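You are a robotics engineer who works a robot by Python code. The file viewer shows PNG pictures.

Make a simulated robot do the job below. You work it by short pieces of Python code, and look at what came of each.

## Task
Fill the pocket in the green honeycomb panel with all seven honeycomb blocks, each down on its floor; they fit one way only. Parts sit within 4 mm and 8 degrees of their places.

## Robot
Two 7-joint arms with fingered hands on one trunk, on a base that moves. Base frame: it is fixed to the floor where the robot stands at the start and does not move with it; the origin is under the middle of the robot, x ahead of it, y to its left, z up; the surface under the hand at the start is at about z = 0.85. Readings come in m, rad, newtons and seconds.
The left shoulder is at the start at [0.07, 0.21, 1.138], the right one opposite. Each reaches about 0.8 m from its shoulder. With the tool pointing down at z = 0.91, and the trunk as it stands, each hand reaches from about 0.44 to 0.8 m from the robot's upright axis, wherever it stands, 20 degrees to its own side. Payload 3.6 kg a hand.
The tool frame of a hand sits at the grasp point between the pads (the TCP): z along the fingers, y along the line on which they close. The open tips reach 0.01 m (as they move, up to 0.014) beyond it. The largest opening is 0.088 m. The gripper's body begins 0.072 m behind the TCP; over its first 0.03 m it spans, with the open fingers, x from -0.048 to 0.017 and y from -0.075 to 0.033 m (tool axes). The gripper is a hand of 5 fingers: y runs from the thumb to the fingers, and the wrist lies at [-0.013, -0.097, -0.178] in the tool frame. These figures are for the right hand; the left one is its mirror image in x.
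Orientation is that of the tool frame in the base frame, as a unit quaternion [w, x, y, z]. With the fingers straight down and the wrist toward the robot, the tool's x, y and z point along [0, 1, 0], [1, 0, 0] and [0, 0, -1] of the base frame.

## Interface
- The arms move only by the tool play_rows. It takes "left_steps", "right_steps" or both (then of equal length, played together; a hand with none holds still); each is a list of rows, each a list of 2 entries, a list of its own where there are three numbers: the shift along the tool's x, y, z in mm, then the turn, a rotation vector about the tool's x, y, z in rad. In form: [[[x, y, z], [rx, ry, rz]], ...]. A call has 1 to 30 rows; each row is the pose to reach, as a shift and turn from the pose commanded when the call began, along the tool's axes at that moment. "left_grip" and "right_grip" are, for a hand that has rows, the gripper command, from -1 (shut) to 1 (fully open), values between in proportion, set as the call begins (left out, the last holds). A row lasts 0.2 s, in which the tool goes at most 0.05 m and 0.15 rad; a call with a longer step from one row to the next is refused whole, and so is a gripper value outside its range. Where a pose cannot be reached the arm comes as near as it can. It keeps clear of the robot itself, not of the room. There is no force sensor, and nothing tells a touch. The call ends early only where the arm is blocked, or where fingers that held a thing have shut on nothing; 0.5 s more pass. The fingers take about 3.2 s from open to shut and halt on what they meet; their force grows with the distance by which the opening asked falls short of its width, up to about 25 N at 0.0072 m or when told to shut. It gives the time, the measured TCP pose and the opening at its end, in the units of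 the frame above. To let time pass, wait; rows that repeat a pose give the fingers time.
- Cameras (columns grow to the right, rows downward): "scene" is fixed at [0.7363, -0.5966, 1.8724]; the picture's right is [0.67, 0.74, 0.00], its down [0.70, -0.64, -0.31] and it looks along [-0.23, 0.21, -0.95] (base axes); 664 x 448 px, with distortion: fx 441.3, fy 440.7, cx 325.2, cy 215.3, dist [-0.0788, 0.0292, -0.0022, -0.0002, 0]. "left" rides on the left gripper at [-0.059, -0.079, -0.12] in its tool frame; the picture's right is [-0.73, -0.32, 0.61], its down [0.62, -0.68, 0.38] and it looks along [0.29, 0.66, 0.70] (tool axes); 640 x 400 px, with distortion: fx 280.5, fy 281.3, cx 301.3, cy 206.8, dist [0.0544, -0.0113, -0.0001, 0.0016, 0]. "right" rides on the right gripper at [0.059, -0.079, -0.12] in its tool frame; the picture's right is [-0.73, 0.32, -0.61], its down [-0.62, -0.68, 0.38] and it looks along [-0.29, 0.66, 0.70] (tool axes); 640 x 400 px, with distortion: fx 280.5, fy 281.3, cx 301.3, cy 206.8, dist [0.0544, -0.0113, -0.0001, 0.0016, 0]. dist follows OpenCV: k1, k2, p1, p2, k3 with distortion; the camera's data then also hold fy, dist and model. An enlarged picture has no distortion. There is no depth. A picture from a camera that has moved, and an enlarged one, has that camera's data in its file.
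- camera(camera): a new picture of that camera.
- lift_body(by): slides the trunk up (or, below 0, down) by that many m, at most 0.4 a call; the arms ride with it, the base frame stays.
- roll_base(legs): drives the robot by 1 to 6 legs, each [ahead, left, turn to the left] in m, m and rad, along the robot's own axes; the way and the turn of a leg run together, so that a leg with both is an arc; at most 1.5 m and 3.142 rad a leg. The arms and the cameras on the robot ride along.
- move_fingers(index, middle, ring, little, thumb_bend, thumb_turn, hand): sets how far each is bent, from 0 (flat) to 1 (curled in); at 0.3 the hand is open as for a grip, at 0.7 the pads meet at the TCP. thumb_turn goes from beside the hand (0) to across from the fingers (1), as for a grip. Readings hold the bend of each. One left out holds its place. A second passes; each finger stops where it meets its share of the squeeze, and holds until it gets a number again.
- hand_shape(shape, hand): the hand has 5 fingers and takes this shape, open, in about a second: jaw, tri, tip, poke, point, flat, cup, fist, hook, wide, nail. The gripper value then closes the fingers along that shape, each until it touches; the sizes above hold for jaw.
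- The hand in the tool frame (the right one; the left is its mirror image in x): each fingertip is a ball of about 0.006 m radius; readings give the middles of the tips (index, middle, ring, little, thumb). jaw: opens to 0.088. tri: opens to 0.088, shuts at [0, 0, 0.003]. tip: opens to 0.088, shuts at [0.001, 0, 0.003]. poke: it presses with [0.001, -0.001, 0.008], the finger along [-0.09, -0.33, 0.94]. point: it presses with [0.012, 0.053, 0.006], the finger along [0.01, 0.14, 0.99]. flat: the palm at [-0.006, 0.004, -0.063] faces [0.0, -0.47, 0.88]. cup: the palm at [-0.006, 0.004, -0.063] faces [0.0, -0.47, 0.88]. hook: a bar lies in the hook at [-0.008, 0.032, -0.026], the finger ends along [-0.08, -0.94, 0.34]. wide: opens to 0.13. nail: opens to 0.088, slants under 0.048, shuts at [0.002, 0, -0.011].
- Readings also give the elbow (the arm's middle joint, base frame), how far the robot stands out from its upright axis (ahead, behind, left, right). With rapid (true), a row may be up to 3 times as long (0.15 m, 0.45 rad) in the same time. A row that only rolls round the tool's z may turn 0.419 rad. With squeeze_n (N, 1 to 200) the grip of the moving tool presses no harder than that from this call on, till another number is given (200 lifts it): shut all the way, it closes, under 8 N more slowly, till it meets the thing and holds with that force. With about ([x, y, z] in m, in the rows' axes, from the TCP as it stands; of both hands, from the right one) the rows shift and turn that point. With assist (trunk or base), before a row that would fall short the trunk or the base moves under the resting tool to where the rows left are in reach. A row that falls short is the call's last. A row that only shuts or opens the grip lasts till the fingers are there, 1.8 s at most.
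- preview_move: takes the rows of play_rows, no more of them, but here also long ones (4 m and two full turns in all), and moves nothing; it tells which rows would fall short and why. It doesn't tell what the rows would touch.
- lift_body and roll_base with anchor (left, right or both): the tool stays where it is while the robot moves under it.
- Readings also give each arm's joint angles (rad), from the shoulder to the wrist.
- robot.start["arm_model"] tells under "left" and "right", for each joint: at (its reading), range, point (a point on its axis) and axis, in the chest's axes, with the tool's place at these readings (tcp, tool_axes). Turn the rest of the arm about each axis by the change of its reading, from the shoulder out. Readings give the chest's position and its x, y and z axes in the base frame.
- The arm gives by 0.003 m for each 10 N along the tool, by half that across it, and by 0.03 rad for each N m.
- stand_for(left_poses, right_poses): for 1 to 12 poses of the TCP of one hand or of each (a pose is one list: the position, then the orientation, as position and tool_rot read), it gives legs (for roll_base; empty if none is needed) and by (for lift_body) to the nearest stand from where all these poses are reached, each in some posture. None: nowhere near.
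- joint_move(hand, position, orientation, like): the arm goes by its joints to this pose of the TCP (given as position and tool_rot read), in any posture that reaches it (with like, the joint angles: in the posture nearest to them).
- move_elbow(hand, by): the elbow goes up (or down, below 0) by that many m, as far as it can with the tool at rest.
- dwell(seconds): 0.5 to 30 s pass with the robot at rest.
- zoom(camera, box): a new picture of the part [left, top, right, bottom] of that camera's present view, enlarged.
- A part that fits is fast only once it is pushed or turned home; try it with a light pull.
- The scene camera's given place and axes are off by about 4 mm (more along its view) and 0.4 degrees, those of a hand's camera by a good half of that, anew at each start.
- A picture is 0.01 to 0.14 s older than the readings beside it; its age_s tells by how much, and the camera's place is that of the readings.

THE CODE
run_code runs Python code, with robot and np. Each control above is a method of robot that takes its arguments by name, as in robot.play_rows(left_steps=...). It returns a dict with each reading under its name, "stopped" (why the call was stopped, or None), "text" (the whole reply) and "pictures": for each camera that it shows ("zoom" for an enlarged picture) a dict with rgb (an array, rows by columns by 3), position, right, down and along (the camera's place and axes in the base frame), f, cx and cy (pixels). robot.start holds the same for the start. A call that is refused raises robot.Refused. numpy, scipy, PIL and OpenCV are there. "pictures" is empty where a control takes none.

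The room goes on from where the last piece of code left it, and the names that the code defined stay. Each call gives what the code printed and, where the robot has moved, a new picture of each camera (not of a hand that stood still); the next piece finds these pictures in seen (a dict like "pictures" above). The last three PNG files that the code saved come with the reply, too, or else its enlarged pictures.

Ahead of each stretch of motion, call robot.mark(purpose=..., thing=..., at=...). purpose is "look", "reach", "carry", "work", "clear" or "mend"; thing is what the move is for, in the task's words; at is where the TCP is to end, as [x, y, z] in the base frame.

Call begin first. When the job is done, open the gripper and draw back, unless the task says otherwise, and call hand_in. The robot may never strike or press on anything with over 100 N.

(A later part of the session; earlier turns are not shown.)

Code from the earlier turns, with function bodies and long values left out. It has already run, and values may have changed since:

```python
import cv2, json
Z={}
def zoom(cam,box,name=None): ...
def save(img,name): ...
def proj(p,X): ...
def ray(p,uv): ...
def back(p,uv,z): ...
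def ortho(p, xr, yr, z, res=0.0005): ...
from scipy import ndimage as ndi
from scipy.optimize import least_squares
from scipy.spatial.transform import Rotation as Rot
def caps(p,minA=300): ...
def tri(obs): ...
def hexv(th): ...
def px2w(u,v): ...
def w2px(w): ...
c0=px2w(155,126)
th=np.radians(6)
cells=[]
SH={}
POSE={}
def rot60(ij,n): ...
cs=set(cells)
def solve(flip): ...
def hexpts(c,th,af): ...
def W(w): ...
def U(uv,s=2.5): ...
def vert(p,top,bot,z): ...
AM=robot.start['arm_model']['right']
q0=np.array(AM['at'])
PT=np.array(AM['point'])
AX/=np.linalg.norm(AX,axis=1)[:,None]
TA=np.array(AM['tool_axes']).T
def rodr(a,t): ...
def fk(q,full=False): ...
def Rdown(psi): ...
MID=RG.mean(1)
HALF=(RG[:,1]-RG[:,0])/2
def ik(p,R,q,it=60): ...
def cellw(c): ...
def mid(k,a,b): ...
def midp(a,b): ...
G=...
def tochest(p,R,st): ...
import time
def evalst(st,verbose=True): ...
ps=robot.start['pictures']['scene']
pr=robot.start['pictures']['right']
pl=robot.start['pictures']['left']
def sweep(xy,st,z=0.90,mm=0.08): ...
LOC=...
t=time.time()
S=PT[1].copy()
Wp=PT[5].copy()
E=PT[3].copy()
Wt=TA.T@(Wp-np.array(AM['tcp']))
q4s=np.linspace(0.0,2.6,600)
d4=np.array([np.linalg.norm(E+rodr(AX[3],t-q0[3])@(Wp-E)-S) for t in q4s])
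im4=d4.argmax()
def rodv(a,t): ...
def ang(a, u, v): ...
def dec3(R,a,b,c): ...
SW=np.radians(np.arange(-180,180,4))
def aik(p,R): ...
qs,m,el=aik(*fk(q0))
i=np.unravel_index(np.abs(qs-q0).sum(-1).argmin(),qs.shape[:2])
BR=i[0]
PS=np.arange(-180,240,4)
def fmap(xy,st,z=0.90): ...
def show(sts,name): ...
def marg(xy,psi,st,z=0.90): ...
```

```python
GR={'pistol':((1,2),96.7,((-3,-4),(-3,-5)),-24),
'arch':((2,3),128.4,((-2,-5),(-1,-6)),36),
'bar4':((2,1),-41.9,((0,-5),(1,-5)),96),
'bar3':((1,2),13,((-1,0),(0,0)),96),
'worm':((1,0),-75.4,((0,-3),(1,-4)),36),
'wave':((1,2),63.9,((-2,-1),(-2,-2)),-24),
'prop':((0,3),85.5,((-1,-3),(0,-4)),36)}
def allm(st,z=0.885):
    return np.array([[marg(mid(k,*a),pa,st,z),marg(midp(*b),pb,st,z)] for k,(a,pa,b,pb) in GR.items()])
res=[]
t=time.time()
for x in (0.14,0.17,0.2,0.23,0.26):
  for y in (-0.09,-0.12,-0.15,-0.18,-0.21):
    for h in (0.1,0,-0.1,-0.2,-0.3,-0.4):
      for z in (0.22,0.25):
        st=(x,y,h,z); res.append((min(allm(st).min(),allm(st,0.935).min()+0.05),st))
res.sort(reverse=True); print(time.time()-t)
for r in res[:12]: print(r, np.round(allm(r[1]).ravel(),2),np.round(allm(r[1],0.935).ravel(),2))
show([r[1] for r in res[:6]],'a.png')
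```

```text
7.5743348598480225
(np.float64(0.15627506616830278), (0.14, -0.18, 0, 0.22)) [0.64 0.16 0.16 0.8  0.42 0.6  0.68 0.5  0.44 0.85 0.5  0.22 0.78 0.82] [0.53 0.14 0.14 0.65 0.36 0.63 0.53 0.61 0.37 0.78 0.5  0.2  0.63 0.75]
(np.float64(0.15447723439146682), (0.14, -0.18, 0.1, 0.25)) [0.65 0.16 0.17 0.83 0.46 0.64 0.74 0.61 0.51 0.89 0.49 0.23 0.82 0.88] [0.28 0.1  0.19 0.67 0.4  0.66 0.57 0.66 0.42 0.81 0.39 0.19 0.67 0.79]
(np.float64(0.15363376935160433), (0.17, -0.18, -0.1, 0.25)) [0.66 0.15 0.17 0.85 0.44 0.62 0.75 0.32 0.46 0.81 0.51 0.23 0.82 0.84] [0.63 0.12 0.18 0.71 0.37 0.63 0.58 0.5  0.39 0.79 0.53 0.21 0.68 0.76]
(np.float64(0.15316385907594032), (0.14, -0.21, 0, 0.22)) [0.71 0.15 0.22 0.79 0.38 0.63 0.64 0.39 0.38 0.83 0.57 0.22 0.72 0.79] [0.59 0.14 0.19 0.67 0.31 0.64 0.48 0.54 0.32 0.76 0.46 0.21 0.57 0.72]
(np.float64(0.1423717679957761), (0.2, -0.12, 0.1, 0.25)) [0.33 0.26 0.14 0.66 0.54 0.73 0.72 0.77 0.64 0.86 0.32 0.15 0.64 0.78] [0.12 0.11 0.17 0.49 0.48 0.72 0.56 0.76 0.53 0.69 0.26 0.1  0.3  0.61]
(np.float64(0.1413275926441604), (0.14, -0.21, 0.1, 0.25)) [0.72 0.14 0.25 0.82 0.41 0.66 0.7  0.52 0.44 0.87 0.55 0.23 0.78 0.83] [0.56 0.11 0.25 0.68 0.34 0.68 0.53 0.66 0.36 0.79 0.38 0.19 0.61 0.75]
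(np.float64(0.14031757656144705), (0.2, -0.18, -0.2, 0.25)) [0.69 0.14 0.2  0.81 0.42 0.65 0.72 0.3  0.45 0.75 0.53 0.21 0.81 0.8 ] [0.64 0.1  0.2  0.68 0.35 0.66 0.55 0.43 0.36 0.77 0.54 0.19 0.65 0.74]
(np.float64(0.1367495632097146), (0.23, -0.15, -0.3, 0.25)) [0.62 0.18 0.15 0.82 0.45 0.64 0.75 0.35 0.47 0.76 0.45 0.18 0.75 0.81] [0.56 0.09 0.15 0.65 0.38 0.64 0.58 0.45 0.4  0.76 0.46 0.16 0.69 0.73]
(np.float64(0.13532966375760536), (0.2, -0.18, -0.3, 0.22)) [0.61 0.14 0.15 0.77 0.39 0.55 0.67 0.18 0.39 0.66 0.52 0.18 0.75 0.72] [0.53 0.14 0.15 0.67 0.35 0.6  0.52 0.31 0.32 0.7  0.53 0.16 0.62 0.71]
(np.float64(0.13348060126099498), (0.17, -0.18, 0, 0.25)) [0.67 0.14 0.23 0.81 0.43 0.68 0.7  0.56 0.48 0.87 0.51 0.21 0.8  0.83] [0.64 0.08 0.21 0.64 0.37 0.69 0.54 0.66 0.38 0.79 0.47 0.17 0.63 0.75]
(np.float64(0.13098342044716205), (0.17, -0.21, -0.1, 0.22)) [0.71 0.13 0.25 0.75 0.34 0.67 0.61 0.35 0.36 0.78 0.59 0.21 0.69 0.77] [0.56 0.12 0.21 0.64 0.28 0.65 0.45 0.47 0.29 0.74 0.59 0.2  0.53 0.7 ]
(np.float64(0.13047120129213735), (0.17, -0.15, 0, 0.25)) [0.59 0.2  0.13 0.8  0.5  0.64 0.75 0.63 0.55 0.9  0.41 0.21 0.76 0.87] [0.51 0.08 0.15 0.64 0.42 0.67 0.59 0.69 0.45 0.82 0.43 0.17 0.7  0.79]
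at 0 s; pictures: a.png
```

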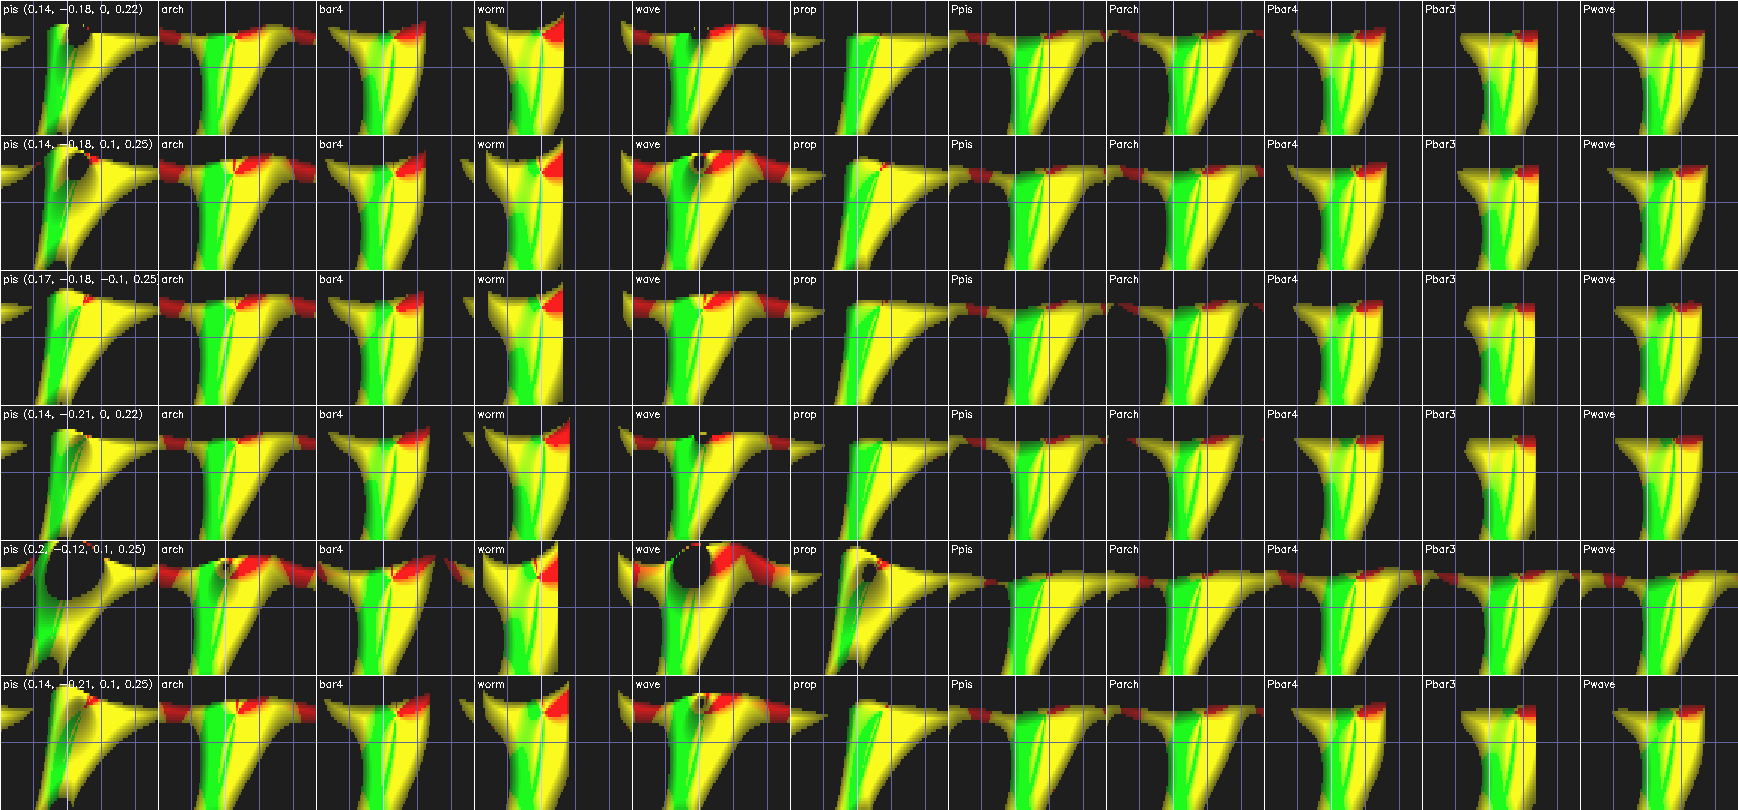

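```python
def brief(r):
    print('t',r['time'],'stopped',r['stopped'],'pos',r['right_position'],'rot',r['right_tool_rot'],'gap',r['right_finger_gap'])
    print('  q',r['right_joint angles'],'bend',r['right_bend'],'\n  tips',np.array(r['right_fingertips']).tolist(),'\n  chest',r['chest position'],'base',r['robot x, y, heading'])
g=mid('pistol',1,2)
robot.mark(purpose='reach',thing='first honeycomb block',at=[float(g[0]),float(g[1]),0.88])
r=robot.lift_body(by=0.23); brief(r)
r=robot.roll_base(legs=[[0.15,-0.18,-0.04]]); brief(r); LAST=r
print(r['text'])
```

```text
t 3.2 stopped None pos [0.3683, -0.4207, 1.3515] rot [-0.001, 0.708, 0.706, -0.001] gap 0.0882
  q [0.738, 2.164, -0.483, 2.136, 1.95, -0.986, 0.274] bend [0.3, 0.3, 0.3, 0.3, 0.3, 0.97] 
  tips [[0.0053, 0.0486, 0.0023], [-0.0093, 0.0499, 0.0028], [-0.023, 0.0507, -0.0002], [-0.0362, 0.0478, -0.0166], [0.0008, -0.0496, 0.0008]] 
  chest [0.0023, -0.0021, 1.3682] base [0.001, 0.0004, -0.003]
t 5.7 stopped None pos [0.4958, -0.6231, 1.3541] rot [0.001, 0.721, 0.693, -0.001] gap 0.0882
  q [0.74, 2.166, -0.478, 2.136, 1.955, -0.99, 0.274] bend [0.3, 0.3, 0.3, 0.3, 0.3, 0.97] 
  tips [[0.0053, 0.0486, 0.0023], [-0.0093, 0.0499, 0.0028], [-0.023, 0.0507, -0.0002], [-0.0362, 0.0478, -0.0166], [0.0008, -0.0496, 0.0008]] 
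  chest [0.1483, -0.1919, 1.3678] base [0.1441, -0.1913, -0.039]
time: 5.7
left_position: [0.6145, -0.2524, 1.3978]
left_tool_rot: [-0.001, 0.722, 0.692, -0.001]
left_finger_gap: 0.0875
left_shape: jaw
left_bend: [0.3, 0.3, 0.3, 0.3, 0.3, 0.97]
left_fingertips: [[-0.0047, 0.0483, 0.0017], [0.0092, 0.05, 0.0027], [0.023, 0.0499, 0.0005], [0.036, 0.0482, -0.0159], [-0.0001, -0.0498, 0.0013]]
left_joint angles: [2.327, 0.229, -1.745, 1.698, 1.66, -1.41, 1.456]
left_elbow: [0.4529, 0.0516, 1.5732]
right_position: [0.4958, -0.6231, 1.3541]
right_tool_rot: [0.001, 0.721, 0.693, -0.001]
right_finger_gap: 0.0882
right_shape: jaw
right_bend: [0.3, 0.3, 0.3, 0.3, 0.3, 0.97]
right_fingertips: [[0.0053, 0.0486, 0.0023], [-0.0093, 0.0499, 0.0028], [-0.023, 0.0507, -0.0002], [-0.0362, 0.0478, -0.0166], [0.0008, -0.0496, 0.0008]]
right_joint angles: [0.74, 2.166, -0.478, 2.136, 1.955, -0.99, 0.274]
right_elbow: [0.1095, -0.6618, 1.5047]
trunk travel left (down, up): [-0.904, 0.036]
robot x, y, heading: [0.1441, -0.1913, -0.039]
stands out: [0.534, 0.267, 0.309, 0.544]
chest position: [0.1483, -0.1919, 1.3678]
chest axes: [[0.9991, -0.0419, -0.0009], [0.0419, 0.9991, 0.0005], [0.0009, -0.0005, 1.0]]
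at 6 s; pictures: scene, right, left
```

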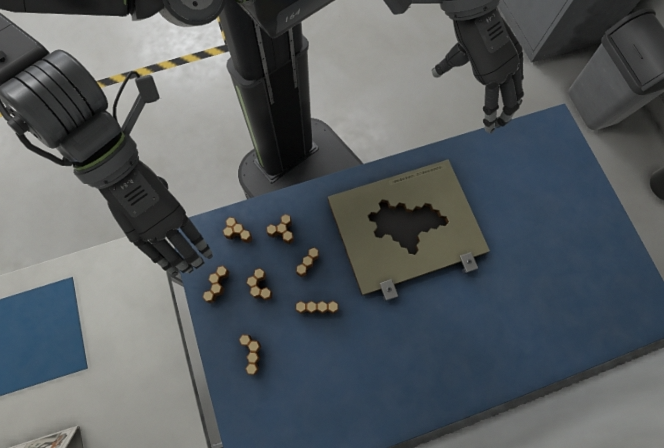

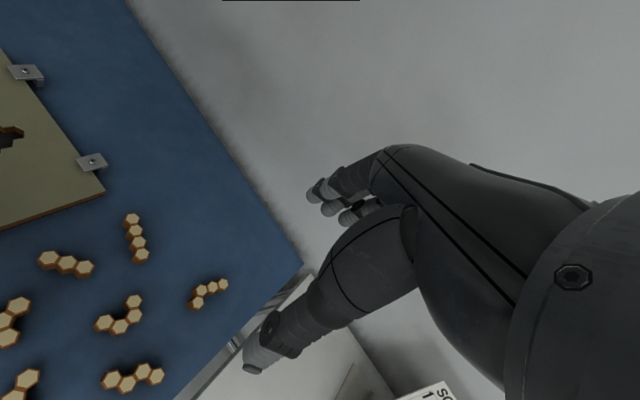

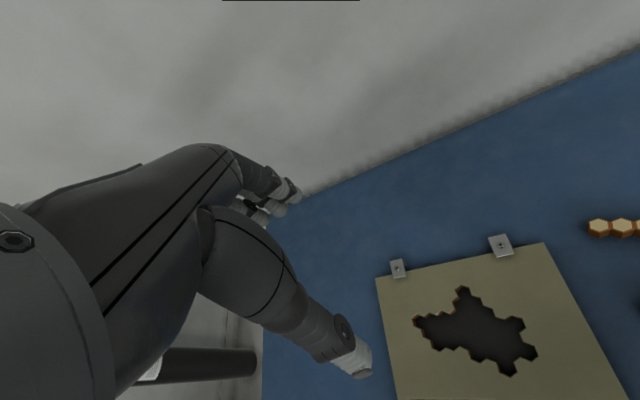

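```python
def pose(r):
    q=r['right_tool_rot']; return np.array(r['right_position'],float),Rot.from_quat([q[1],q[2],q[3],q[0]]).as_matrix()
def quat(R): q=Rot.from_matrix(R).as_quat(); return [float(q[3]),float(q[0]),float(q[1]),float(q[2])]
def rows_from(p0,R0,poses):
    return [[(R0.T@(np.array(p)-p0)*1000).tolist(),Rot.from_matrix(R0.T@R).as_rotvec().tolist()] for p,R in poses]
def ease(n,a=0.25):
    t=np.linspace(0,1,2001); v=np.minimum(1,np.minimum(t,1-t)/a); v=np.sin(v*np.pi/2); s=np.cumsum(v); s/=s[-1]
    return np.interp(np.arange(1,n+1)/n,t,s)
def line(p0,R0,p1,R1,n):
    rv=Rot.from_matrix(R0.T@R1).as_rotvec()
    return [(p0+(np.array(p1)-p0)*s,R0@Rot.from_rotvec(rv*s).as_matrix()) for s in ease(n)]
def stand(r): return (r['chest position'][0],r['chest position'][1],np.arctan2(r['chest axes'][0][1],r['chest axes'][0][0]),r['chest position'][2]-1.137)
def bestq(p,R,st):
    qs,m,el=aik(*tochest(p,R,st)); mm=m[3,45:].min(-1); i=mm.argmax(); return qs[3,45+i],mm[i],np.degrees(SW[45+i])
ST=stand(LAST); print(ST,allm(ST).ravel())
zoom('right',[25,200,165,290],'r2_a'); zoom('right',[85,265,240,400],'r2_b'); zoom('right',[0,290,100,400],'r2_c'); zoom('left',[400,280,550,385],'l2_p')
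p0,R0=pose(LAST)
tgt=np.array([*g,0.95])
print(bestq(tgt,Rdown(96.7),ST))
r=robot.preview_move(right_steps=rows_from(p0,R0,line(p0,R0,tgt,Rdown(96.7),16))); print(r['text'])
pp=np.array([*midp((-3,-4),(-3,-5)),0.92])
print(bestq(pp,Rdown(-24),ST))
r=robot.preview_move(right_steps=rows_from(p0,R0,line(p0,R0,tgt,Rdown(96.7),10)+line(tgt,Rdown(96.7),pp,Rdown(-24),12))); print(r['text'])
```

```text
(0.1483, -0.1919, np.float64(-0.04191318353905511), 0.2307999999999999) [0.6663 0.145  0.1763 0.8092 0.4096 0.6129 0.6941 0.3628 0.426  0.8434 0.5275 0.2403 0.7851 0.8295]
(array([ 1.0656,  1.5315, -1.9173,  1.89  ,  2.1413, -0.7769, -1.9043]), np.float64(0.623238554148134), np.float64(56.0))
every row is in reach
right fingertips at the last pose, as now bent (base frame): [[0.379, -0.499, 0.949], [0.393, -0.496, 0.948], [0.407, -0.495, 0.951], [0.42, -0.495, 0.967], [0.396, -0.597, 0.949]]
(array([ 1.4403,  0.1833, -2.3955,  1.8184,  0.6233, -1.2861,  2.5129]), np.float64(0.12763584566606134), np.float64(59.99999999999999))
every row is in reach
right fingertips at the last pose, as now bent (base frame): [[0.622, -0.292, 0.919], [0.617, -0.305, 0.918], [0.611, -0.318, 0.921], [0.604, -0.329, 0.937], [0.529, -0.256, 0.92]]
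at 6 s; pictures: scene, 024_zoom.png, 025_zoom.png, 026_zoom.png
```

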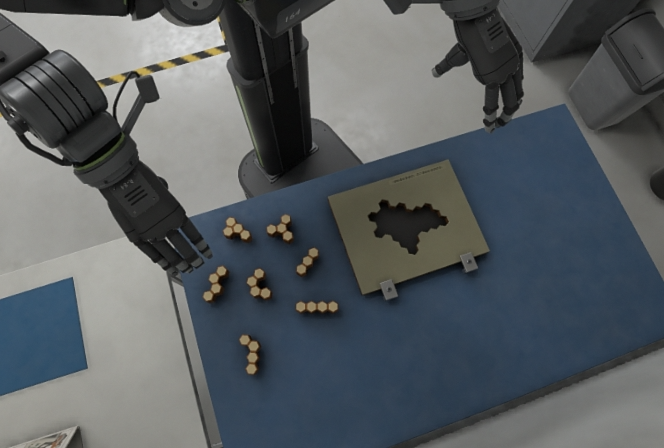

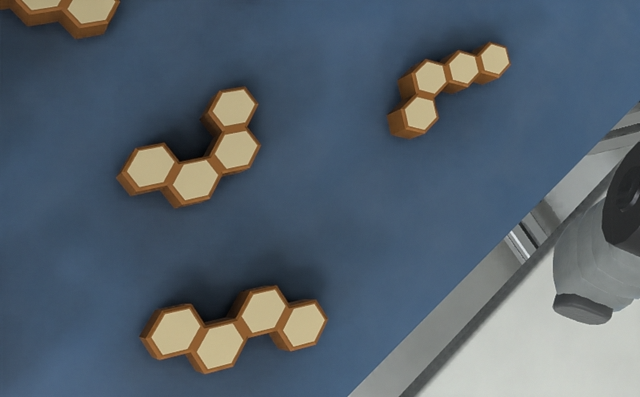

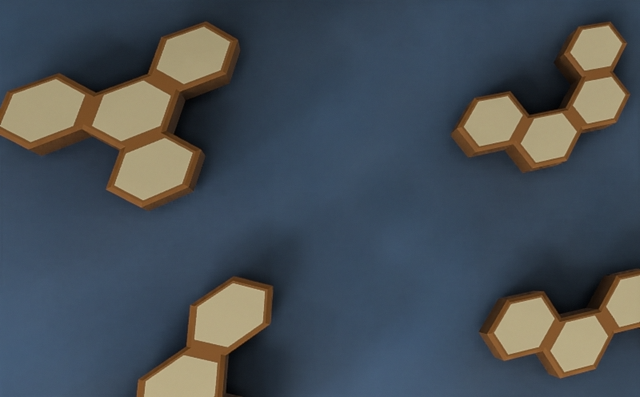

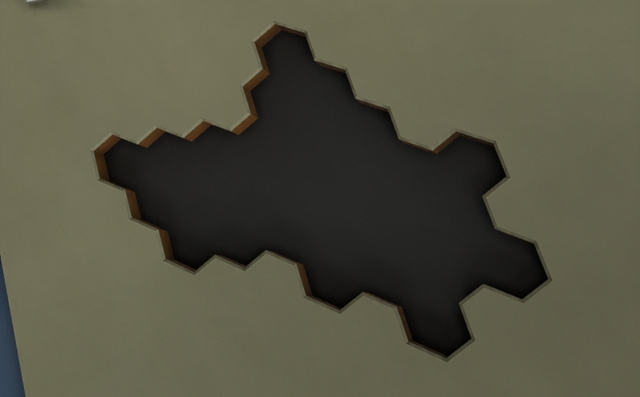

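```python
r=robot.hand_shape(shape='tip',hand='right'); brief(r); LAST=r
def play(poses,grip=None,squeeze=None,frm=None):
    global LAST
    p0,R0=frm or pose(LAST); kw={}
    if grip is not None: kw['right_grip']=float(grip)
    if squeeze is not None: kw['squeeze_n']=squeeze
    LAST=robot.play_rows(right_steps=rows_from(p0,R0,poses),**kw); brief(LAST)
    p,R=pose(LAST); print('  err mm',np.round((p-poses[-1][0])*1000,1),'deg',np.round(np.degrees(Rot.from_matrix(R@poses[-1][1].T).as_rotvec()),2))
    return LAST
def gv(w): return 2*w/0.088-1
p0,R0=pose(LAST)
play(line(p0,R0,[*g,0.925],Rdown(96.7),16),grip=gv(0.036));
```

```text
t 6.6 stopped None pos [0.4977, -0.6252, 1.3527] rot [0.0, 0.721, 0.693, -0.001] gap 0.0832
  q [0.738, 2.164, -0.48, 2.135, 1.953, -0.99, 0.272] bend [0.31, 0.92, 0.94, 0.92, 0.33, 0.97] 
  tips [[0.0004, 0.0489, 0.0011], [-0.0067, -0.0029, -0.0383], [-0.0216, -0.0064, -0.0437], [-0.031, -0.008, -0.0472], [0.0008, -0.0496, 0.0008]] 
  chest [0.1496, -0.1911, 1.369] base [0.1441, -0.1912, -0.039]
t 11.1 stopped None pos [0.3888, -0.5459, 0.9257] rot [0.001, -0.058, 0.998, 0.0] gap 0.0364
  q [0.887, 1.485, -1.794, 1.848, 2.152, -0.724, -1.943] bend [0.53, 0.93, 0.95, 0.96, 0.54, 1.0] 
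  tips [[0.0003, 0.0241, 0.0028], [-0.0083, -0.0032, -0.0398], [-0.0212, -0.0063, -0.047], [-0.0316, -0.0065, -0.0523], [0.0002, -0.0249, 0.0024]] 
  chest [0.1501, -0.1913, 1.369] base [0.1441, -0.1912, -0.039]
  err mm [-0.9  2.9  0.7] deg [ 0.01 -0.11 -0.05]
at 11 s; pictures: scene, right
```

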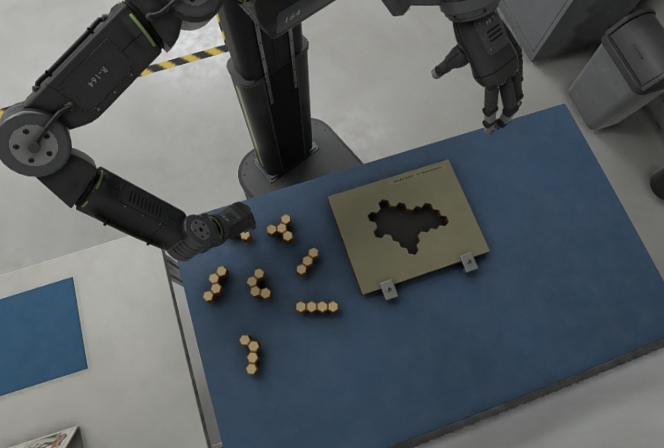

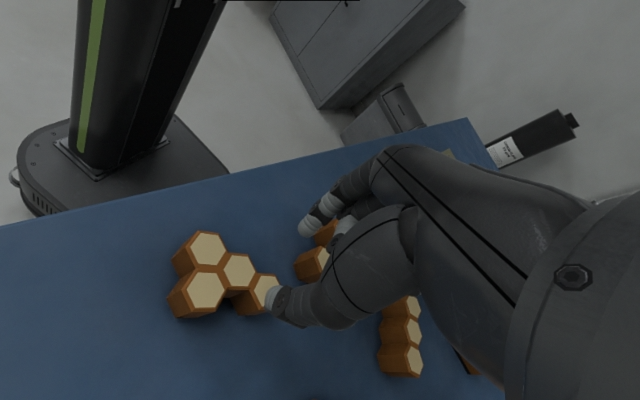

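```python
def T4(R,t): T=np.eye(4);T[:3,:3]=R;T[:3,3]=t;return T
def camT(p):
    R=np.stack([p['right'],p['down'],p['along']],1); u,s,vt=np.linalg.svd(R); return T4(u@vt,p['position'])
def v2T(v): return T4(Rot.from_rotvec(v[3:6]).as_matrix(),v[:3])
def T2v(T): return np.r_[T[:3,3],Rot.from_matrix(T[:3,:3]).as_rotvec()]
def app(T,X): return np.asarray(X)@T[:3,:3].T+T[:3,3]
inv=np.linalg.inv
def pc(p,X): return p['f']*X[:,:2]/X[:,2:]+[p['cx'],p['cy']]
def flatT(x,y,a,z): return T4(rodr([0,0,1],a),[x,y,z])
H0=hexv(0)
NB=[(1,0),(0,1),(-1,1),(-1,0),(0,-1),(1,-1)]
def edge_samples(cl,af,n=9,boundary=None,frac=0.75):
    X=[];N=[];I=[]
    for ci,c in enumerate(cl):
        cc=np.array(c)@H0
        for k in range(6):
            if boundary is not None and (c[0]+NB[k][0],c[1]+NB[k][1]) in boundary: continue
            nn=np.array([np.cos(k*np.pi/3),np.sin(k*np.pi/3)]); tt=np.array([-nn[1],nn[0]])
            for s in np.linspace(-frac,frac,n):
                X.append([*(cc+nn*af/2+tt*s*af/2/np.sqrt(3)),0]);N.append([*nn,0]);I.append(ci)
    return np.array(X),np.array(N),np.array(I)
def imnormals(p,Tc,X,N):
    Tn=np.cross([0,0,1],N); u=pc(p,app(Tc,X)); t=pc(p,app(Tc,X+Tn*1e-4))-u; o=pc(p,app(Tc,X+N*1e-4))-u
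    n=np.stack([-t[:,1],t[:,0]],1); n/=np.linalg.norm(n,axis=1)[:,None]; n*=np.sign((n*o).sum(1))[:,None]; return u,n
def profiles(p,u,n,rng):
    s=np.arange(-rng-4,rng+4.01,0.5); q=u[:,None]+s[None,:,None]*n[:,None]
    im=p['rgb'].astype(np.float32); h,w=im.shape[:2]
    ok=(q[...,0].min(1)>1)&(q[...,1].min(1)>1)&(q[...,0].max(1)<w-2)&(q[...,1].max(1)<h-7)
    pr=np.stack([ndi.map_coordinates(im[...,c],[q[...,1],q[...,0]],order=1,mode='nearest') for c in range(3)],-1)
    return s,pr,ok
def pick(s,pr,sign,valid):
    f=ndi.gaussian_filter1d(pr[...,1],1.5,axis=1,order=1)*sign
    a=np.roll(pr,6,1); b=np.roll(pr,-6,1); sc=f*valid(a,b); sc[:,:7]=0; sc[:,-7:]=0
    sc=sc*((f>=np.roll(f,1,1))&(f>=np.roll(f,-1,1)))
    i=np.clip(sc.argmax(1),1,len(s)-2); r=np.arange(len(i)); y0,y1,y2=f[r,i-1],f[r,i],f[r,i+1]
    d=s[i]+0.5*np.clip(0.5*(y0-y2)/(y0-2*y1+y2-1e-9),-1,1); return d,sc[r,i]
def iscream(a): return (a[...,1]>0.84*a[...,0])&(a[...,0]>1.17*a[...,2])&(a[...,0]>95)&(a[...,0]>a[...,1])
def isbrown(b): return (b[...,1]<0.82*b[...,0])&(b[...,2]<0.65*b[...,0])
def isgreen(b): return (b[...,1]>0.88*b[...,0])&(b[...,1]>1.12*b[...,2])&(b[...,1]>35)&(b[...,1]<1.15*b[...,0])
CAP=0.019
def cap_obs(p,Tc,ij,rng):
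    X,N,I=edge_samples(ij,CAP); u,n=imnormals(p,Tc,X,N); s,pr,ok=profiles(p,u,n,rng)
    d,sc=pick(s,pr,-1,lambda a,b:iscream(a)&isbrown(b)); ok&=(sc>3)&(app(Tc,X)[:,2]>0.03)
    return X[ok],N[ok],(u+n*d[:,None])[ok],n[ok],I[ok]
def fit_block(ps,Tc,k,dof=(0,1,2,3,4,5),rngs=(3.5,2,1,0.6),verbose=True):
    if isinstance(ps,dict): ps=[ps]
    e=0
    for it,rm in enumerate(rngs):
        O=[(p,)+cap_obs(p,Tc,SH[k],max(2,rm*1e-3*p['f']/Tc[2,3])) for p in ps]
        df=[d for d in dof if it>0 or d in (0,1,5)]
        def f(x):
            v=np.zeros(6); v[df]=x[:-1]; T=Tc@v2T(v)
            return np.concatenate([((pc(p,app(T,X+N*x[-1]))-u)*n).sum(1) for p,X,N,u,n,I in O]+[[x[-1]*1e4]])
        r=least_squares(f,np.zeros(len(df)+1),loss='soft_l1' if it<2 else 'cauchy',f_scale=1.0 if it<2 else 0.5,x_scale=1e-3)
        v=np.zeros(6); v[df]=r.x[:-1]; Tc=Tc@v2T(v)
    if verbose: print(k,'n',[np.bincount(o[5],minlength=len(SH[k])).tolist() for o in O],'med res px %.2f'%np.median(np.abs(r.fun)),'cap off %.2f'%(r.x[-1]*1e3))
    return Tc,[(p,X+N*r.x[-1],u,n) for p,X,N,u,n,I in O]
def desc(T):
    z=T[:3,2]; return 'xyz %s yaw %.2f tilt(x,y) %.2f %.2f'%(np.round(T[:3,3],4),np.degrees(np.arctan2(T[1,0],T[0,0])),np.degrees(z[0]),np.degrees(z[1]))
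def zoom_at(cam,Xw,name=None,pad=8):
    p=robot.camera(camera=cam)['pictures'][cam]; u=proj(p,Xw); h,w=p['rgb'].shape[:2]
    b=[max(0,u[:,0].min()-pad),max(0,u[:,1].min()-pad),min(w,u[:,0].max()+pad),min(h,u[:,1].max()+pad)]
    return zoom(cam,b,name)
def outline(k,z=0): X=edge_samples(SH[k],0.024,2,frac=1)[0]; X[:,2]=z; return X
def draw_block(im,p,Tc,k,s,col=(255,0,0)):
    for c in SH[k]:
        cc=c@H0
        for af,z,cl in ((CAP,0,col),(0.023,-0.0305,(0,255,255))):
            u=pc(p,app(Tc,np.c_[hexpts(cc,0,af),np.full(6,z)])); cv2.polylines(im,[np.round(((u+0.5)*s-0.5)*16).astype(np.int32)],True,cl,1,cv2.LINE_AA,4)
def big(p,s=2): return cv2.resize(p['rgb'],None,fx=s,fy=s,interpolation=cv2.INTER_CUBIC)
BT={k:flatT(*POSE[k],0.882) for k in POSE}
p=zoom_at('right',app(BT['pistol'],np.r_[outline('pistol'),outline('pistol',-0.032)]),'r3')
Tc,O=fit_block(p,inv(camT(p))@BT['pistol'],'pistol',rngs=(6,3,2,1,0.6)); print(desc(camT(p)@Tc),'| prior',desc(BT['pistol']))
im=big(p); draw_block(im,p,Tc,'pistol',2); save(im,'a.png')
for rr,pp_ in ((robot.start,Z['r_b1']),(LAST,p)):
    a,b=pose(rr); print(inv(T4(b,a))@camT(pp_))
for nm,ks in {'r_b1':['prop'],'r_b2':['bar3','bar4'],'r_b3':['wave'],'r2_a':['bar3','bar4'],'r2_b':['arch','wave','worm'],'r2_c':['prop']}.items():
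    for k in ks:
        q=Z[nm]; T,_=fit_block(q,inv(camT(q))@BT[k],k,rngs=(6,3,2,1,0.6)); print('   ',nm,desc(camT(q)@T),'| prior',np.round(POSE[k][:2],4),np.degrees(POSE[k][2]).round(2))
```

```text
pistol n [[54, 54, 32, 54]] med res px 0.07 cap off -0.01
xyz [ 0.354  -0.5506  0.8822] yaw 7.07 tilt(x,y) 0.09 0.15 | prior xyz [ 0.3539 -0.553   0.882 ] yaw 6.69 tilt(x,y) 0.00 0.00
[[-0.7255 -0.6252 -0.2875  0.06  ]
 [ 0.324  -0.679   0.6588 -0.0803]
 [-0.6071  0.3848  0.6952 -0.1219]
 [ 0.      0.      0.      1.    ]]
[[-0.7261 -0.6236 -0.2896  0.0598]
 [ 0.3229 -0.6812  0.657  -0.0779]
 [-0.607   0.3835  0.696  -0.1202]
 [ 0.      0.      0.      1.    ]]
prop n [[54, 54, 54, 48]] med res px 0.06 cap off 0.00
    r_b1 xyz [ 0.4459 -0.4749  0.8838] yaw 116.00 tilt(x,y) 0.04 -0.08 | prior [ 0.4464 -0.4731] 115.53
bar3 n [[45, 45, 36]] med res px 0.06 cap off 0.01
    r_b2 xyz [ 0.5403 -0.458   0.883 ] yaw -76.73 tilt(x,y) -0.52 -0.02 | prior [ 0.5407 -0.4567] -77.01
bar4 n [[36, 36, 30, 28]] med res px 0.05 cap off 0.00
    r_b2 xyz [ 0.6144 -0.5609  0.8834] yaw 48.67 tilt(x,y) 0.01 -0.10 | prior [ 0.6145 -0.5604] 48.11
wave n [[54, 51, 45, 36]] med res px 0.09 cap off 0.03
    r_b3 xyz [ 0.4334 -0.6444  0.883 ] yaw -85.75 tilt(x,y) -0.14 -0.11 | prior [ 0.4324 -0.6422] -86.1
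bar3 n [[54, 54, 54]] med res px 0.05 cap off -0.00
    r2_a xyz [ 0.5423 -0.458   0.883 ] yaw -76.67 tilt(x,y) -0.91 -0.32 | prior [ 0.5407 -0.4567] -77.01
bar4 n [[54, 54, 54, 38]] med res px 0.05 cap off 0.02
    r2_a xyz [ 0.617  -0.5612  0.8825] yaw 48.59 tilt(x,y) -0.75 0.25 | prior [ 0.6145 -0.5604] 48.11
arch n [[54, 54, 52, 48]] med res px 0.05 cap off 0.04
    r2_b xyz [ 0.4966 -0.5832  0.8832] yaw -81.28 tilt(x,y) -0.25 -0.46 | prior [ 0.4941 -0.5818] -81.64
wave n [[54, 52, 54, 45]] med res px 0.06 cap off 0.03
    r2_b xyz [ 0.4353 -0.644   0.8837] yaw -85.81 tilt(x,y) 0.11 -0.33 | prior [ 0.4324 -0.6422] -86.1
worm n [[36, 49, 46, 27]] med res px 0.06 cap off 0.06
    r2_b xyz [ 0.59   -0.7002  0.8841] yaw 14.98 tilt(x,y) 0.00 -0.42 | prior [ 0.5872 -0.6996] 14.62
prop n [[54, 48, 54, 54]] med res px 0.04 cap off -0.01
    r2_c xyz [ 0.4482 -0.475   0.8828] yaw 115.91 tilt(x,y) -0.86 -0.50 | prior [ 0.4464 -0.4731] 115.53
at 11 s; pictures: a.png
```

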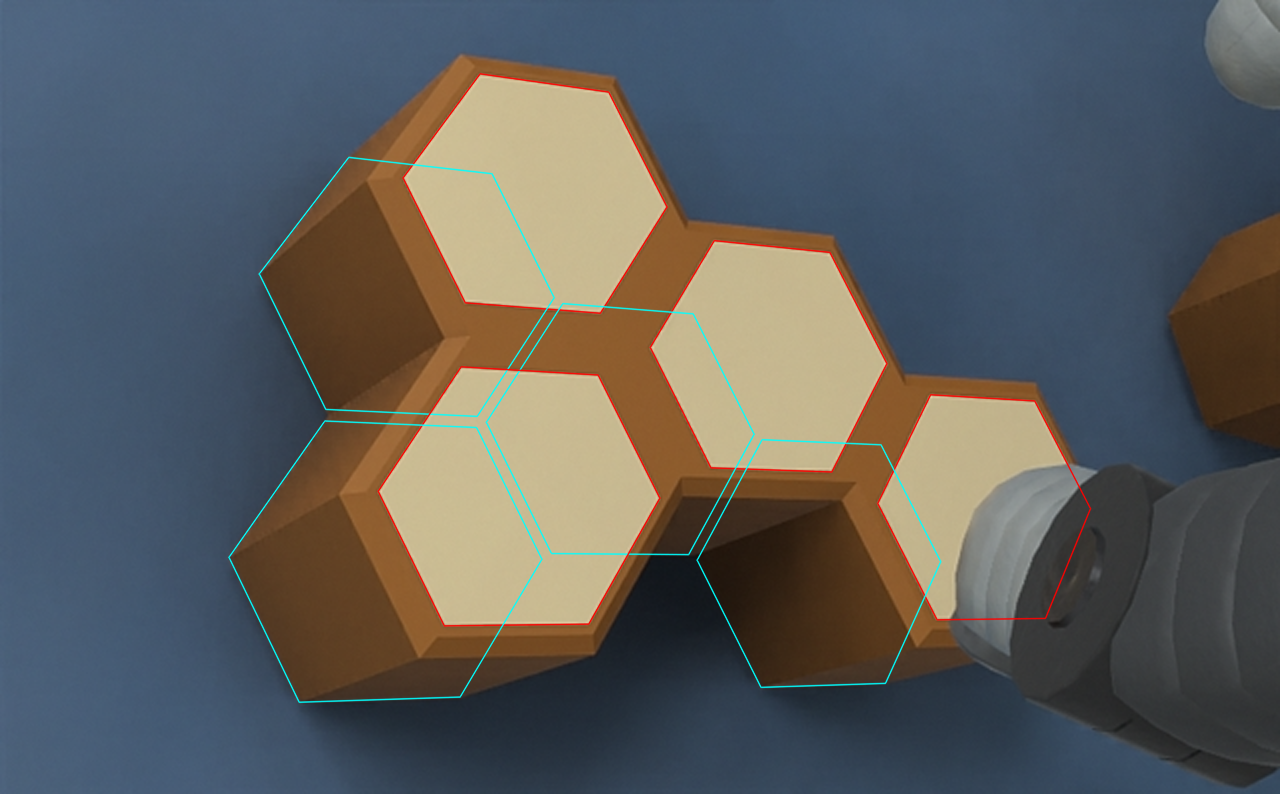

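```python
MS=[inv(T4(*pose(rr)[::-1]))@camT(pp_) for rr,pp_ in ((robot.start,Z['r_b1']),(LAST,Z['r3']))]
M=T4(Rot.from_matrix([m[:3,:3] for m in MS]).mean().as_matrix(),[0.059,-0.079,-0.120])
tips=np.array(LAST['right_fingertips'])
p=zoom('right',[245,200,365,325],'tips')
im=big(p,2.5)
for t_ in tips[[0,4]]:
    X=app(inv(M),t_[None])[0]; n=X/np.linalg.norm(X); a=np.cross(n,[0,1,0]);a/=np.linalg.norm(a);b=np.cross(n,a); an=np.linspace(0,2*np.pi,40)[:,None]
    u=pc(p,X+0.0063*(np.cos(an)*a+np.sin(an)*b)); cv2.polylines(im,[np.round((u+0.5)*2.5).astype(np.int32)],True,(255,0,0),1); print(X,p['f']/X[2]*2.5/1000,'px/mm')
save(im,'a.png')
print('tcp by cam',(camT(p)@inv(M))[:3,3],LAST['right_position'])
neck=(SH['pistol'][1]+SH['pistol'][2])/2@H0
print('neck in tool',app(M@Tc,[[*neck,0]]),desc(M@Tc))
for i in range(2): print(robot.camera(camera='right')['pictures']['right']['position'])
print(robot.camera(camera='left')['pictures']['left']['position'],Z['l2_p']['position'])
```

```text
[0.0014 0.0137 0.1702] 13.230672604962209 px/mm
[-0.0141  0.0469  0.1377] 16.35191830713771 px/mm
tcp by cam [ 0.388  -0.545   0.9259] [0.3888, -0.5459, 0.9257]
neck in tool [[-0.0014 -0.0013  0.0437]] xyz [ 0.0346 -0.0016  0.0436] yaw 179.51 tilt(x,y) -0.23 0.09
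[ 0.3382 -0.6302  1.0458]
[ 0.3382 -0.6302  1.0458]
[ 0.5349 -0.3123  1.5173] [ 0.5333 -0.3092  1.5177]
at 11 s; pictures: a.png
```

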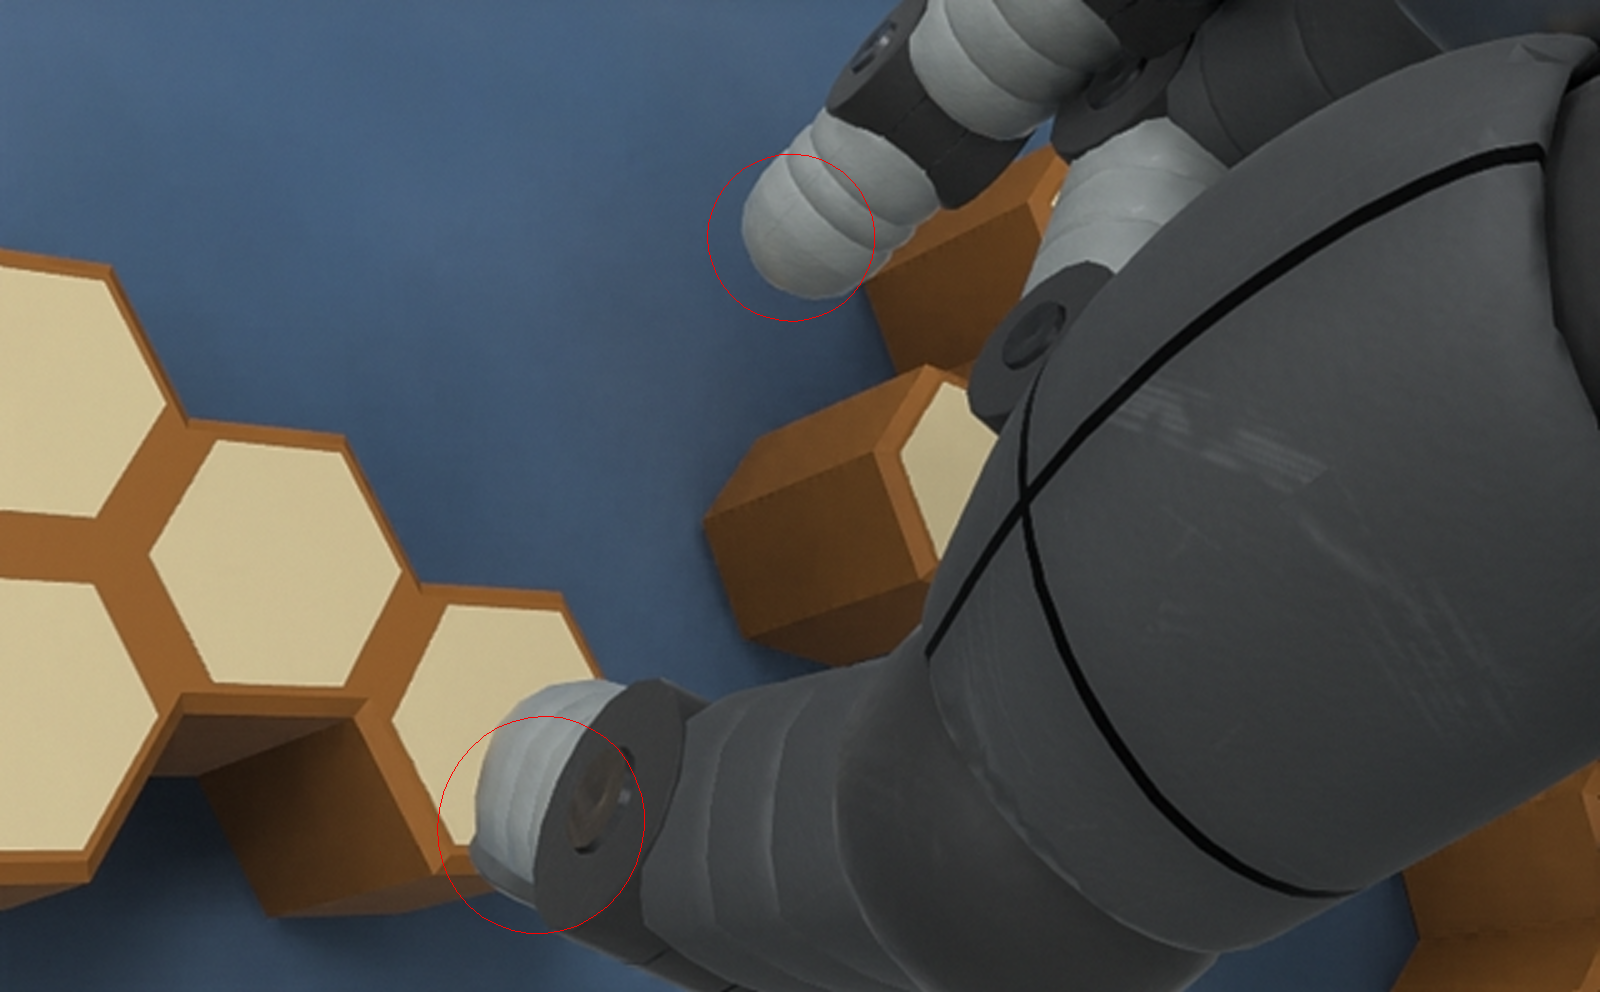

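```python
def rel(rows,grip=None,squeeze=None):
    global LAST
    kw={}
    if grip is not None: kw['right_grip']=float(grip)
    if squeeze is not None: kw['squeeze_n']=squeeze
    LAST=robot.play_rows(right_steps=rows,**kw); brief(LAST); return LAST
# estimate of the commanded pose, kept up to date from here on
CMD=T4(Rdown(96.7),[0.3886,-0.546,0.9256])
def go(Ts,grip=None,squeeze=None,gain=0.25):
    global CMD
    rows=[]
    for T in Ts:
        v=T2v(inv(CMD)@T); rows.append([(v[:3]*1000).tolist(),v[3:].tolist()])
    r=rel(rows,grip,squeeze); CMD=Ts[-1].copy()
    p,R=pose(r); print('  reading-cmd mm',np.round((p-CMD[:3,3])*1000,1),'deg',np.round(np.degrees(Rot.from_matrix(R@CMD[:3,:3].T).as_rotvec()),2))
    if r['stopped']: print(r['text'][:400])
    return r
def lineT(A,B,n): return [T4(R,p) for p,R in line(A[:3,3],A[:3,:3],B[:3,3],B[:3,:3],n)]
Tg=CMD@v2T(np.array([0,-0.0025,0.0485,0,0,np.radians(-0.5)]))
robot.mark(purpose='reach',thing='first honeycomb block',at=Tg[:3,3].tolist())
go(lineT(CMD,Tg,5),grip=gv(0.030))
go([CMD],grip=-1,squeeze=14)
def held(k,Tc0,box=(140,170,370,340),name=None):
    p=zoom('right',box,name); Tc,O=fit_block(p,Tc0,k,rngs=(4,3,2,1,0.6)); a,b=GR[k][0]
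    neck=(SH[k][a]+SH[k][b])/2@H0; print('neck in tool',app(M@Tc,[[*neck,0]])[0]*1000,desc(M@Tc))
    return p,Tc
Tc0=inv(M)@inv(v2T(np.array([0,-0.0025,0.0485,0,0,np.radians(-0.5)])))@M@Tc
p,Tch=held('pistol',Tc0); im=big(p); draw_block(im,p,Tch,'pistol',2); save(im,'a.png')
```

```text
t 12.6 stopped None pos [0.3898, -0.5485, 0.8783] rot [0.0, -0.064, 0.998, 0.003] gap 0.0322
  q [0.794, 1.358, -1.794, 1.681, 2.253, -0.681, -2.086] bend [0.57, 0.93, 0.95, 0.96, 0.55, 1.0] 
  tips [[-0.0002, 0.0203, 0.002], [-0.0073, -0.0038, -0.039], [-0.0213, -0.0064, -0.0467], [-0.0305, -0.0061, -0.0521], [-0.0002, -0.022, 0.0014]] 
  chest [0.1497, -0.1904, 1.368] base [0.1441, -0.1912, -0.039]
  reading-cmd mm [ 0.9 -0.   1.2] deg [0.34 0.02 0.14]
t 14.6 stopped None pos [0.3898, -0.5483, 0.8783] rot [0.0, -0.064, 0.998, 0.003] gap 0.0137
  q [0.794, 1.358, -1.796, 1.681, 2.251, -0.679, -2.082] bend [0.65, 0.97, 0.99, 0.99, 0.64, 1.0] 
  tips [[0.0001, 0.0118, 0.0031], [-0.0072, -0.0035, -0.0434], [-0.0205, -0.0056, -0.051], [-0.0299, -0.0057, -0.0566], [0.0004, -0.0123, 0.0021]] 
  chest [0.1496, -0.1904, 1.368] base [0.1441, -0.1912, -0.039]
  reading-cmd mm [0.9 0.2 1.2] deg [0.34 0.02 0.14]
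pistol n [[45, 45, 18, 54]] med res px 0.08 cap off 0.00
neck in tool [-0.7201  3.4648 -4.3059] xyz [ 0.0353  0.0031 -0.0044] yaw 179.41 tilt(x,y) -0.13 0.75
at 15 s; pictures: scene, right, a.png
```

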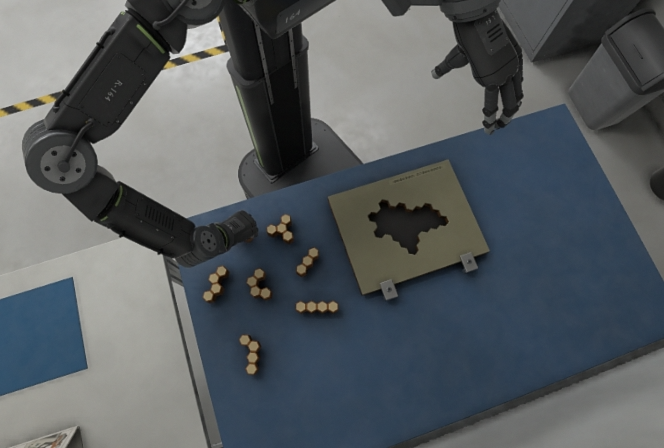

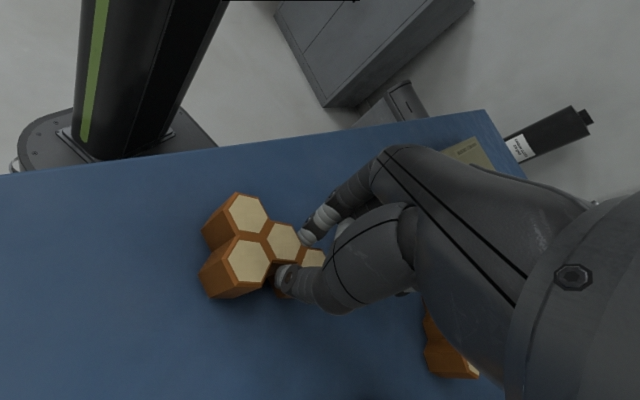

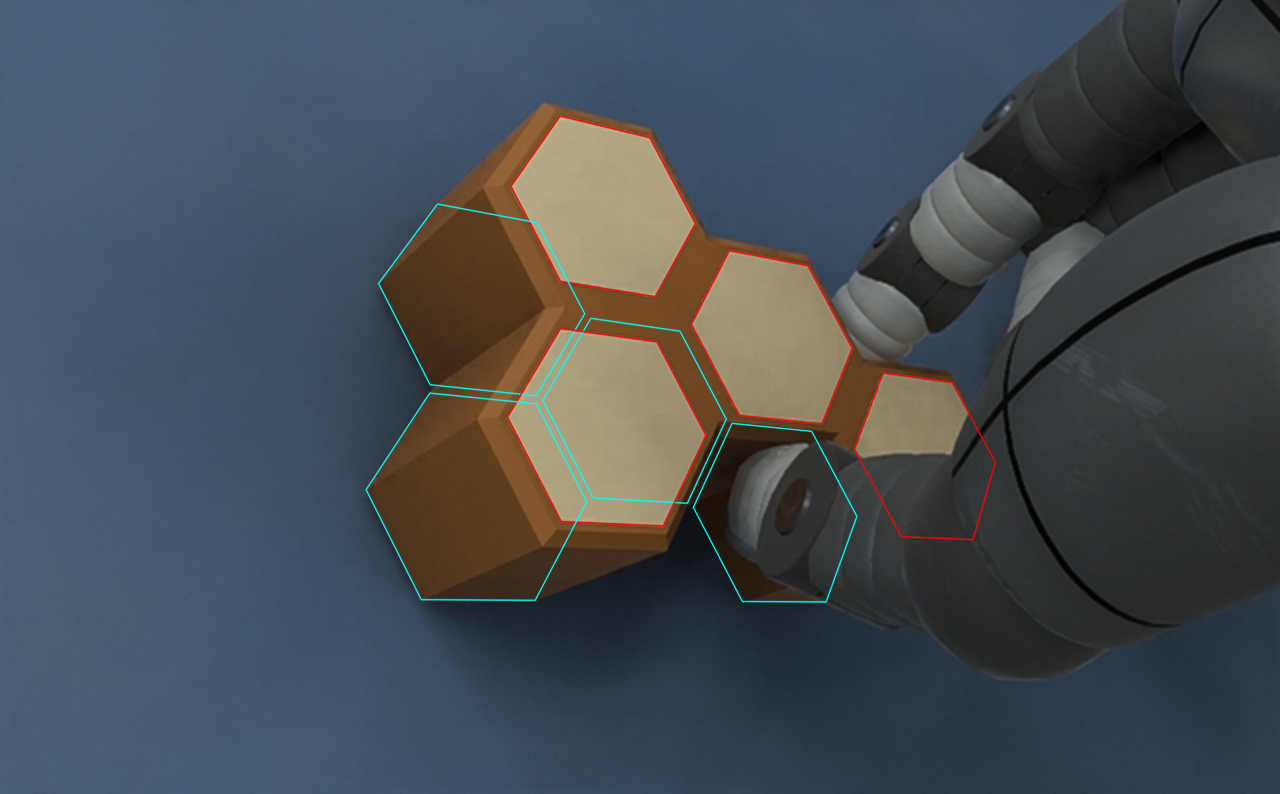

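```python
CH=0.0012; WAF=0.0245
def rim_obs(p,Tc,rng,occ=None):
    X,N,I=edge_samples(cells,WAF,boundary=cs,frac=0.7); X[:,2]=-CH
    C=inv(Tc)[:3,3]; v=C-X; v/=np.linalg.norm(v,axis=1)[:,None]
    face=((-N+[0,0,1])*v).sum(1)/np.sqrt(2)
    X=np.where((face<0)[:,None],X+N*CH+[0,0,CH],X)
    u,n=imnormals(p,Tc,X,N); s,pr,ok=profiles(p,u,n,rng)
    d,sc=pick(s,pr,1,lambda a,b:isgreen(b)&~isgreen(a)); ok&=(sc>1.5)&(app(Tc,X)[:,2]>0.03)
    if occ is not None:
        ui=np.clip(np.round(u).astype(int),0,[occ.shape[1]-1,occ.shape[0]-1]); ok&=~occ[ui[:,1],ui[:,0]]
    return X[ok],N[ok],(u+n*d[:,None])[ok],n[ok],I[ok]
def occmask(p,blocks,grow=6):
    m=np.zeros(p['rgb'].shape[:2],np.uint8)
    for k,Tc in blocks:
        for c in SH[k]:
            h=hexpts(c@H0,0,0.0235); u=pc(p,app(Tc,np.r_[np.c_[h,np.zeros(6)],np.c_[h,np.full(6,-0.031)]]))
            cv2.fillConvexPoly(m,cv2.convexHull(np.round(u).astype(np.int32)),1)
    return ndi.binary_dilation(m,iterations=grow)
def fit_pocket(ps,Tc,blocks=(),rngs=(4,3,2,1,0.7),dof=(0,1,2,3,4,5),wprior=1e3):
    if isinstance(ps,dict): ps=[ps]
    oc=[occmask(p,blocks) for p in ps]
    for it,rm in enumerate(rngs):
        dist=app(Tc,[[-0.06,-0.06,0]])[0,2]
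        O=[(p,)+rim_obs(p,Tc,max(2,rm*1e-3*p['f']/dist),o) for p,o in zip(ps,oc)]
        df=[d for d in dof if it>1 or d in (0,1,5) or (it==1 and d==2)]
        def f(x):
            v=np.zeros(6); v[df]=x[:-1]; T=Tc@v2T(v)
            return np.concatenate([((pc(p,app(T,X+N*x[-1]))-u)*n).sum(1) for p,X,N,u,n,I in O]+[[x[-1]*wprior]])
        r=least_squares(f,np.zeros(len(df)+1),loss='soft_l1' if it<2 else 'cauchy',f_scale=1.0 if it<2 else 0.5,x_scale=1e-3)
        v=np.zeros(6); v[df]=r.x[:-1]; Tc=Tc@v2T(v)
    print('pocket n',[len(o[1]) for o in O],'med res px %.2f'%np.median(np.abs(r.fun)),'inl %.2f'%np.mean(np.abs(r.fun)<1),'wall off %.2f'%(r.x[-1]*1e3))
    return Tc,O
def draw_pocket(im,p,Tc,s,O=None):
    X,N,I=edge_samples(cells,WAF,2,boundary=cs,frac=1); X[:,2]=-CH
    u=(pc(p,app(Tc,X))+0.5)*s-0.5
    for a,b in zip(u[::2],u[1::2]): cv2.line(im,tuple(np.round(a*16).astype(int).tolist()),tuple(np.round(b*16).astype(int).tolist()),(255,0,255),1,cv2.LINE_AA,4)
    if O is not None:
        for q in O[3]: cv2.circle(im,tuple(np.round((q+0.5)*s-0.5).astype(int).tolist()),2,(255,255,0),-1)
PW=flatT(*c0,th,0.871); PCEN=np.r_[np.array([-1,-3])@H0,0]
for nm in ['s_pocket','r_pocket','l_pocket','l2_p']:
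    q=Z[nm]; T,O=fit_pocket(q,inv(camT(q))@PW,rngs=(5,4,2,1,0.7)); print(nm,desc(camT(q)@T),app(camT(q)@T,PCEN))
    if nm=='r_pocket':
        im=big(q); draw_pocket(im,q,T,2,O[0]); save(im,'a.png')
```

```text
pocket n [414] med res px 0.06 inl 1.00 wall off -0.02
s_pocket xyz [ 0.6895 -0.1726  0.8692] yaw 6.27 tilt(x,y) 0.19 -0.07 [ 0.6367 -0.2411  0.8693]
pocket n [414] med res px 0.06 inl 0.98 wall off -0.03
r_pocket xyz [ 0.6867 -0.1727  0.8736] yaw 6.72 tilt(x,y) 0.11 -0.16 [ 0.6344 -0.2416  0.8735]
pocket n [414] med res px 0.07 inl 1.00 wall off -0.01
l_pocket xyz [ 0.6853 -0.174   0.8732] yaw 6.75 tilt(x,y) -0.32 0.09 [ 0.633 -0.243  0.873]
pocket n [414] med res px 0.07 inl 1.00 wall off -0.08
l2_p xyz [ 0.6867 -0.1739  0.8726] yaw 6.81 tilt(x,y) -0.39 0.20 [ 0.6345 -0.2429  0.8725]
at 15 s; pictures: a.png
```

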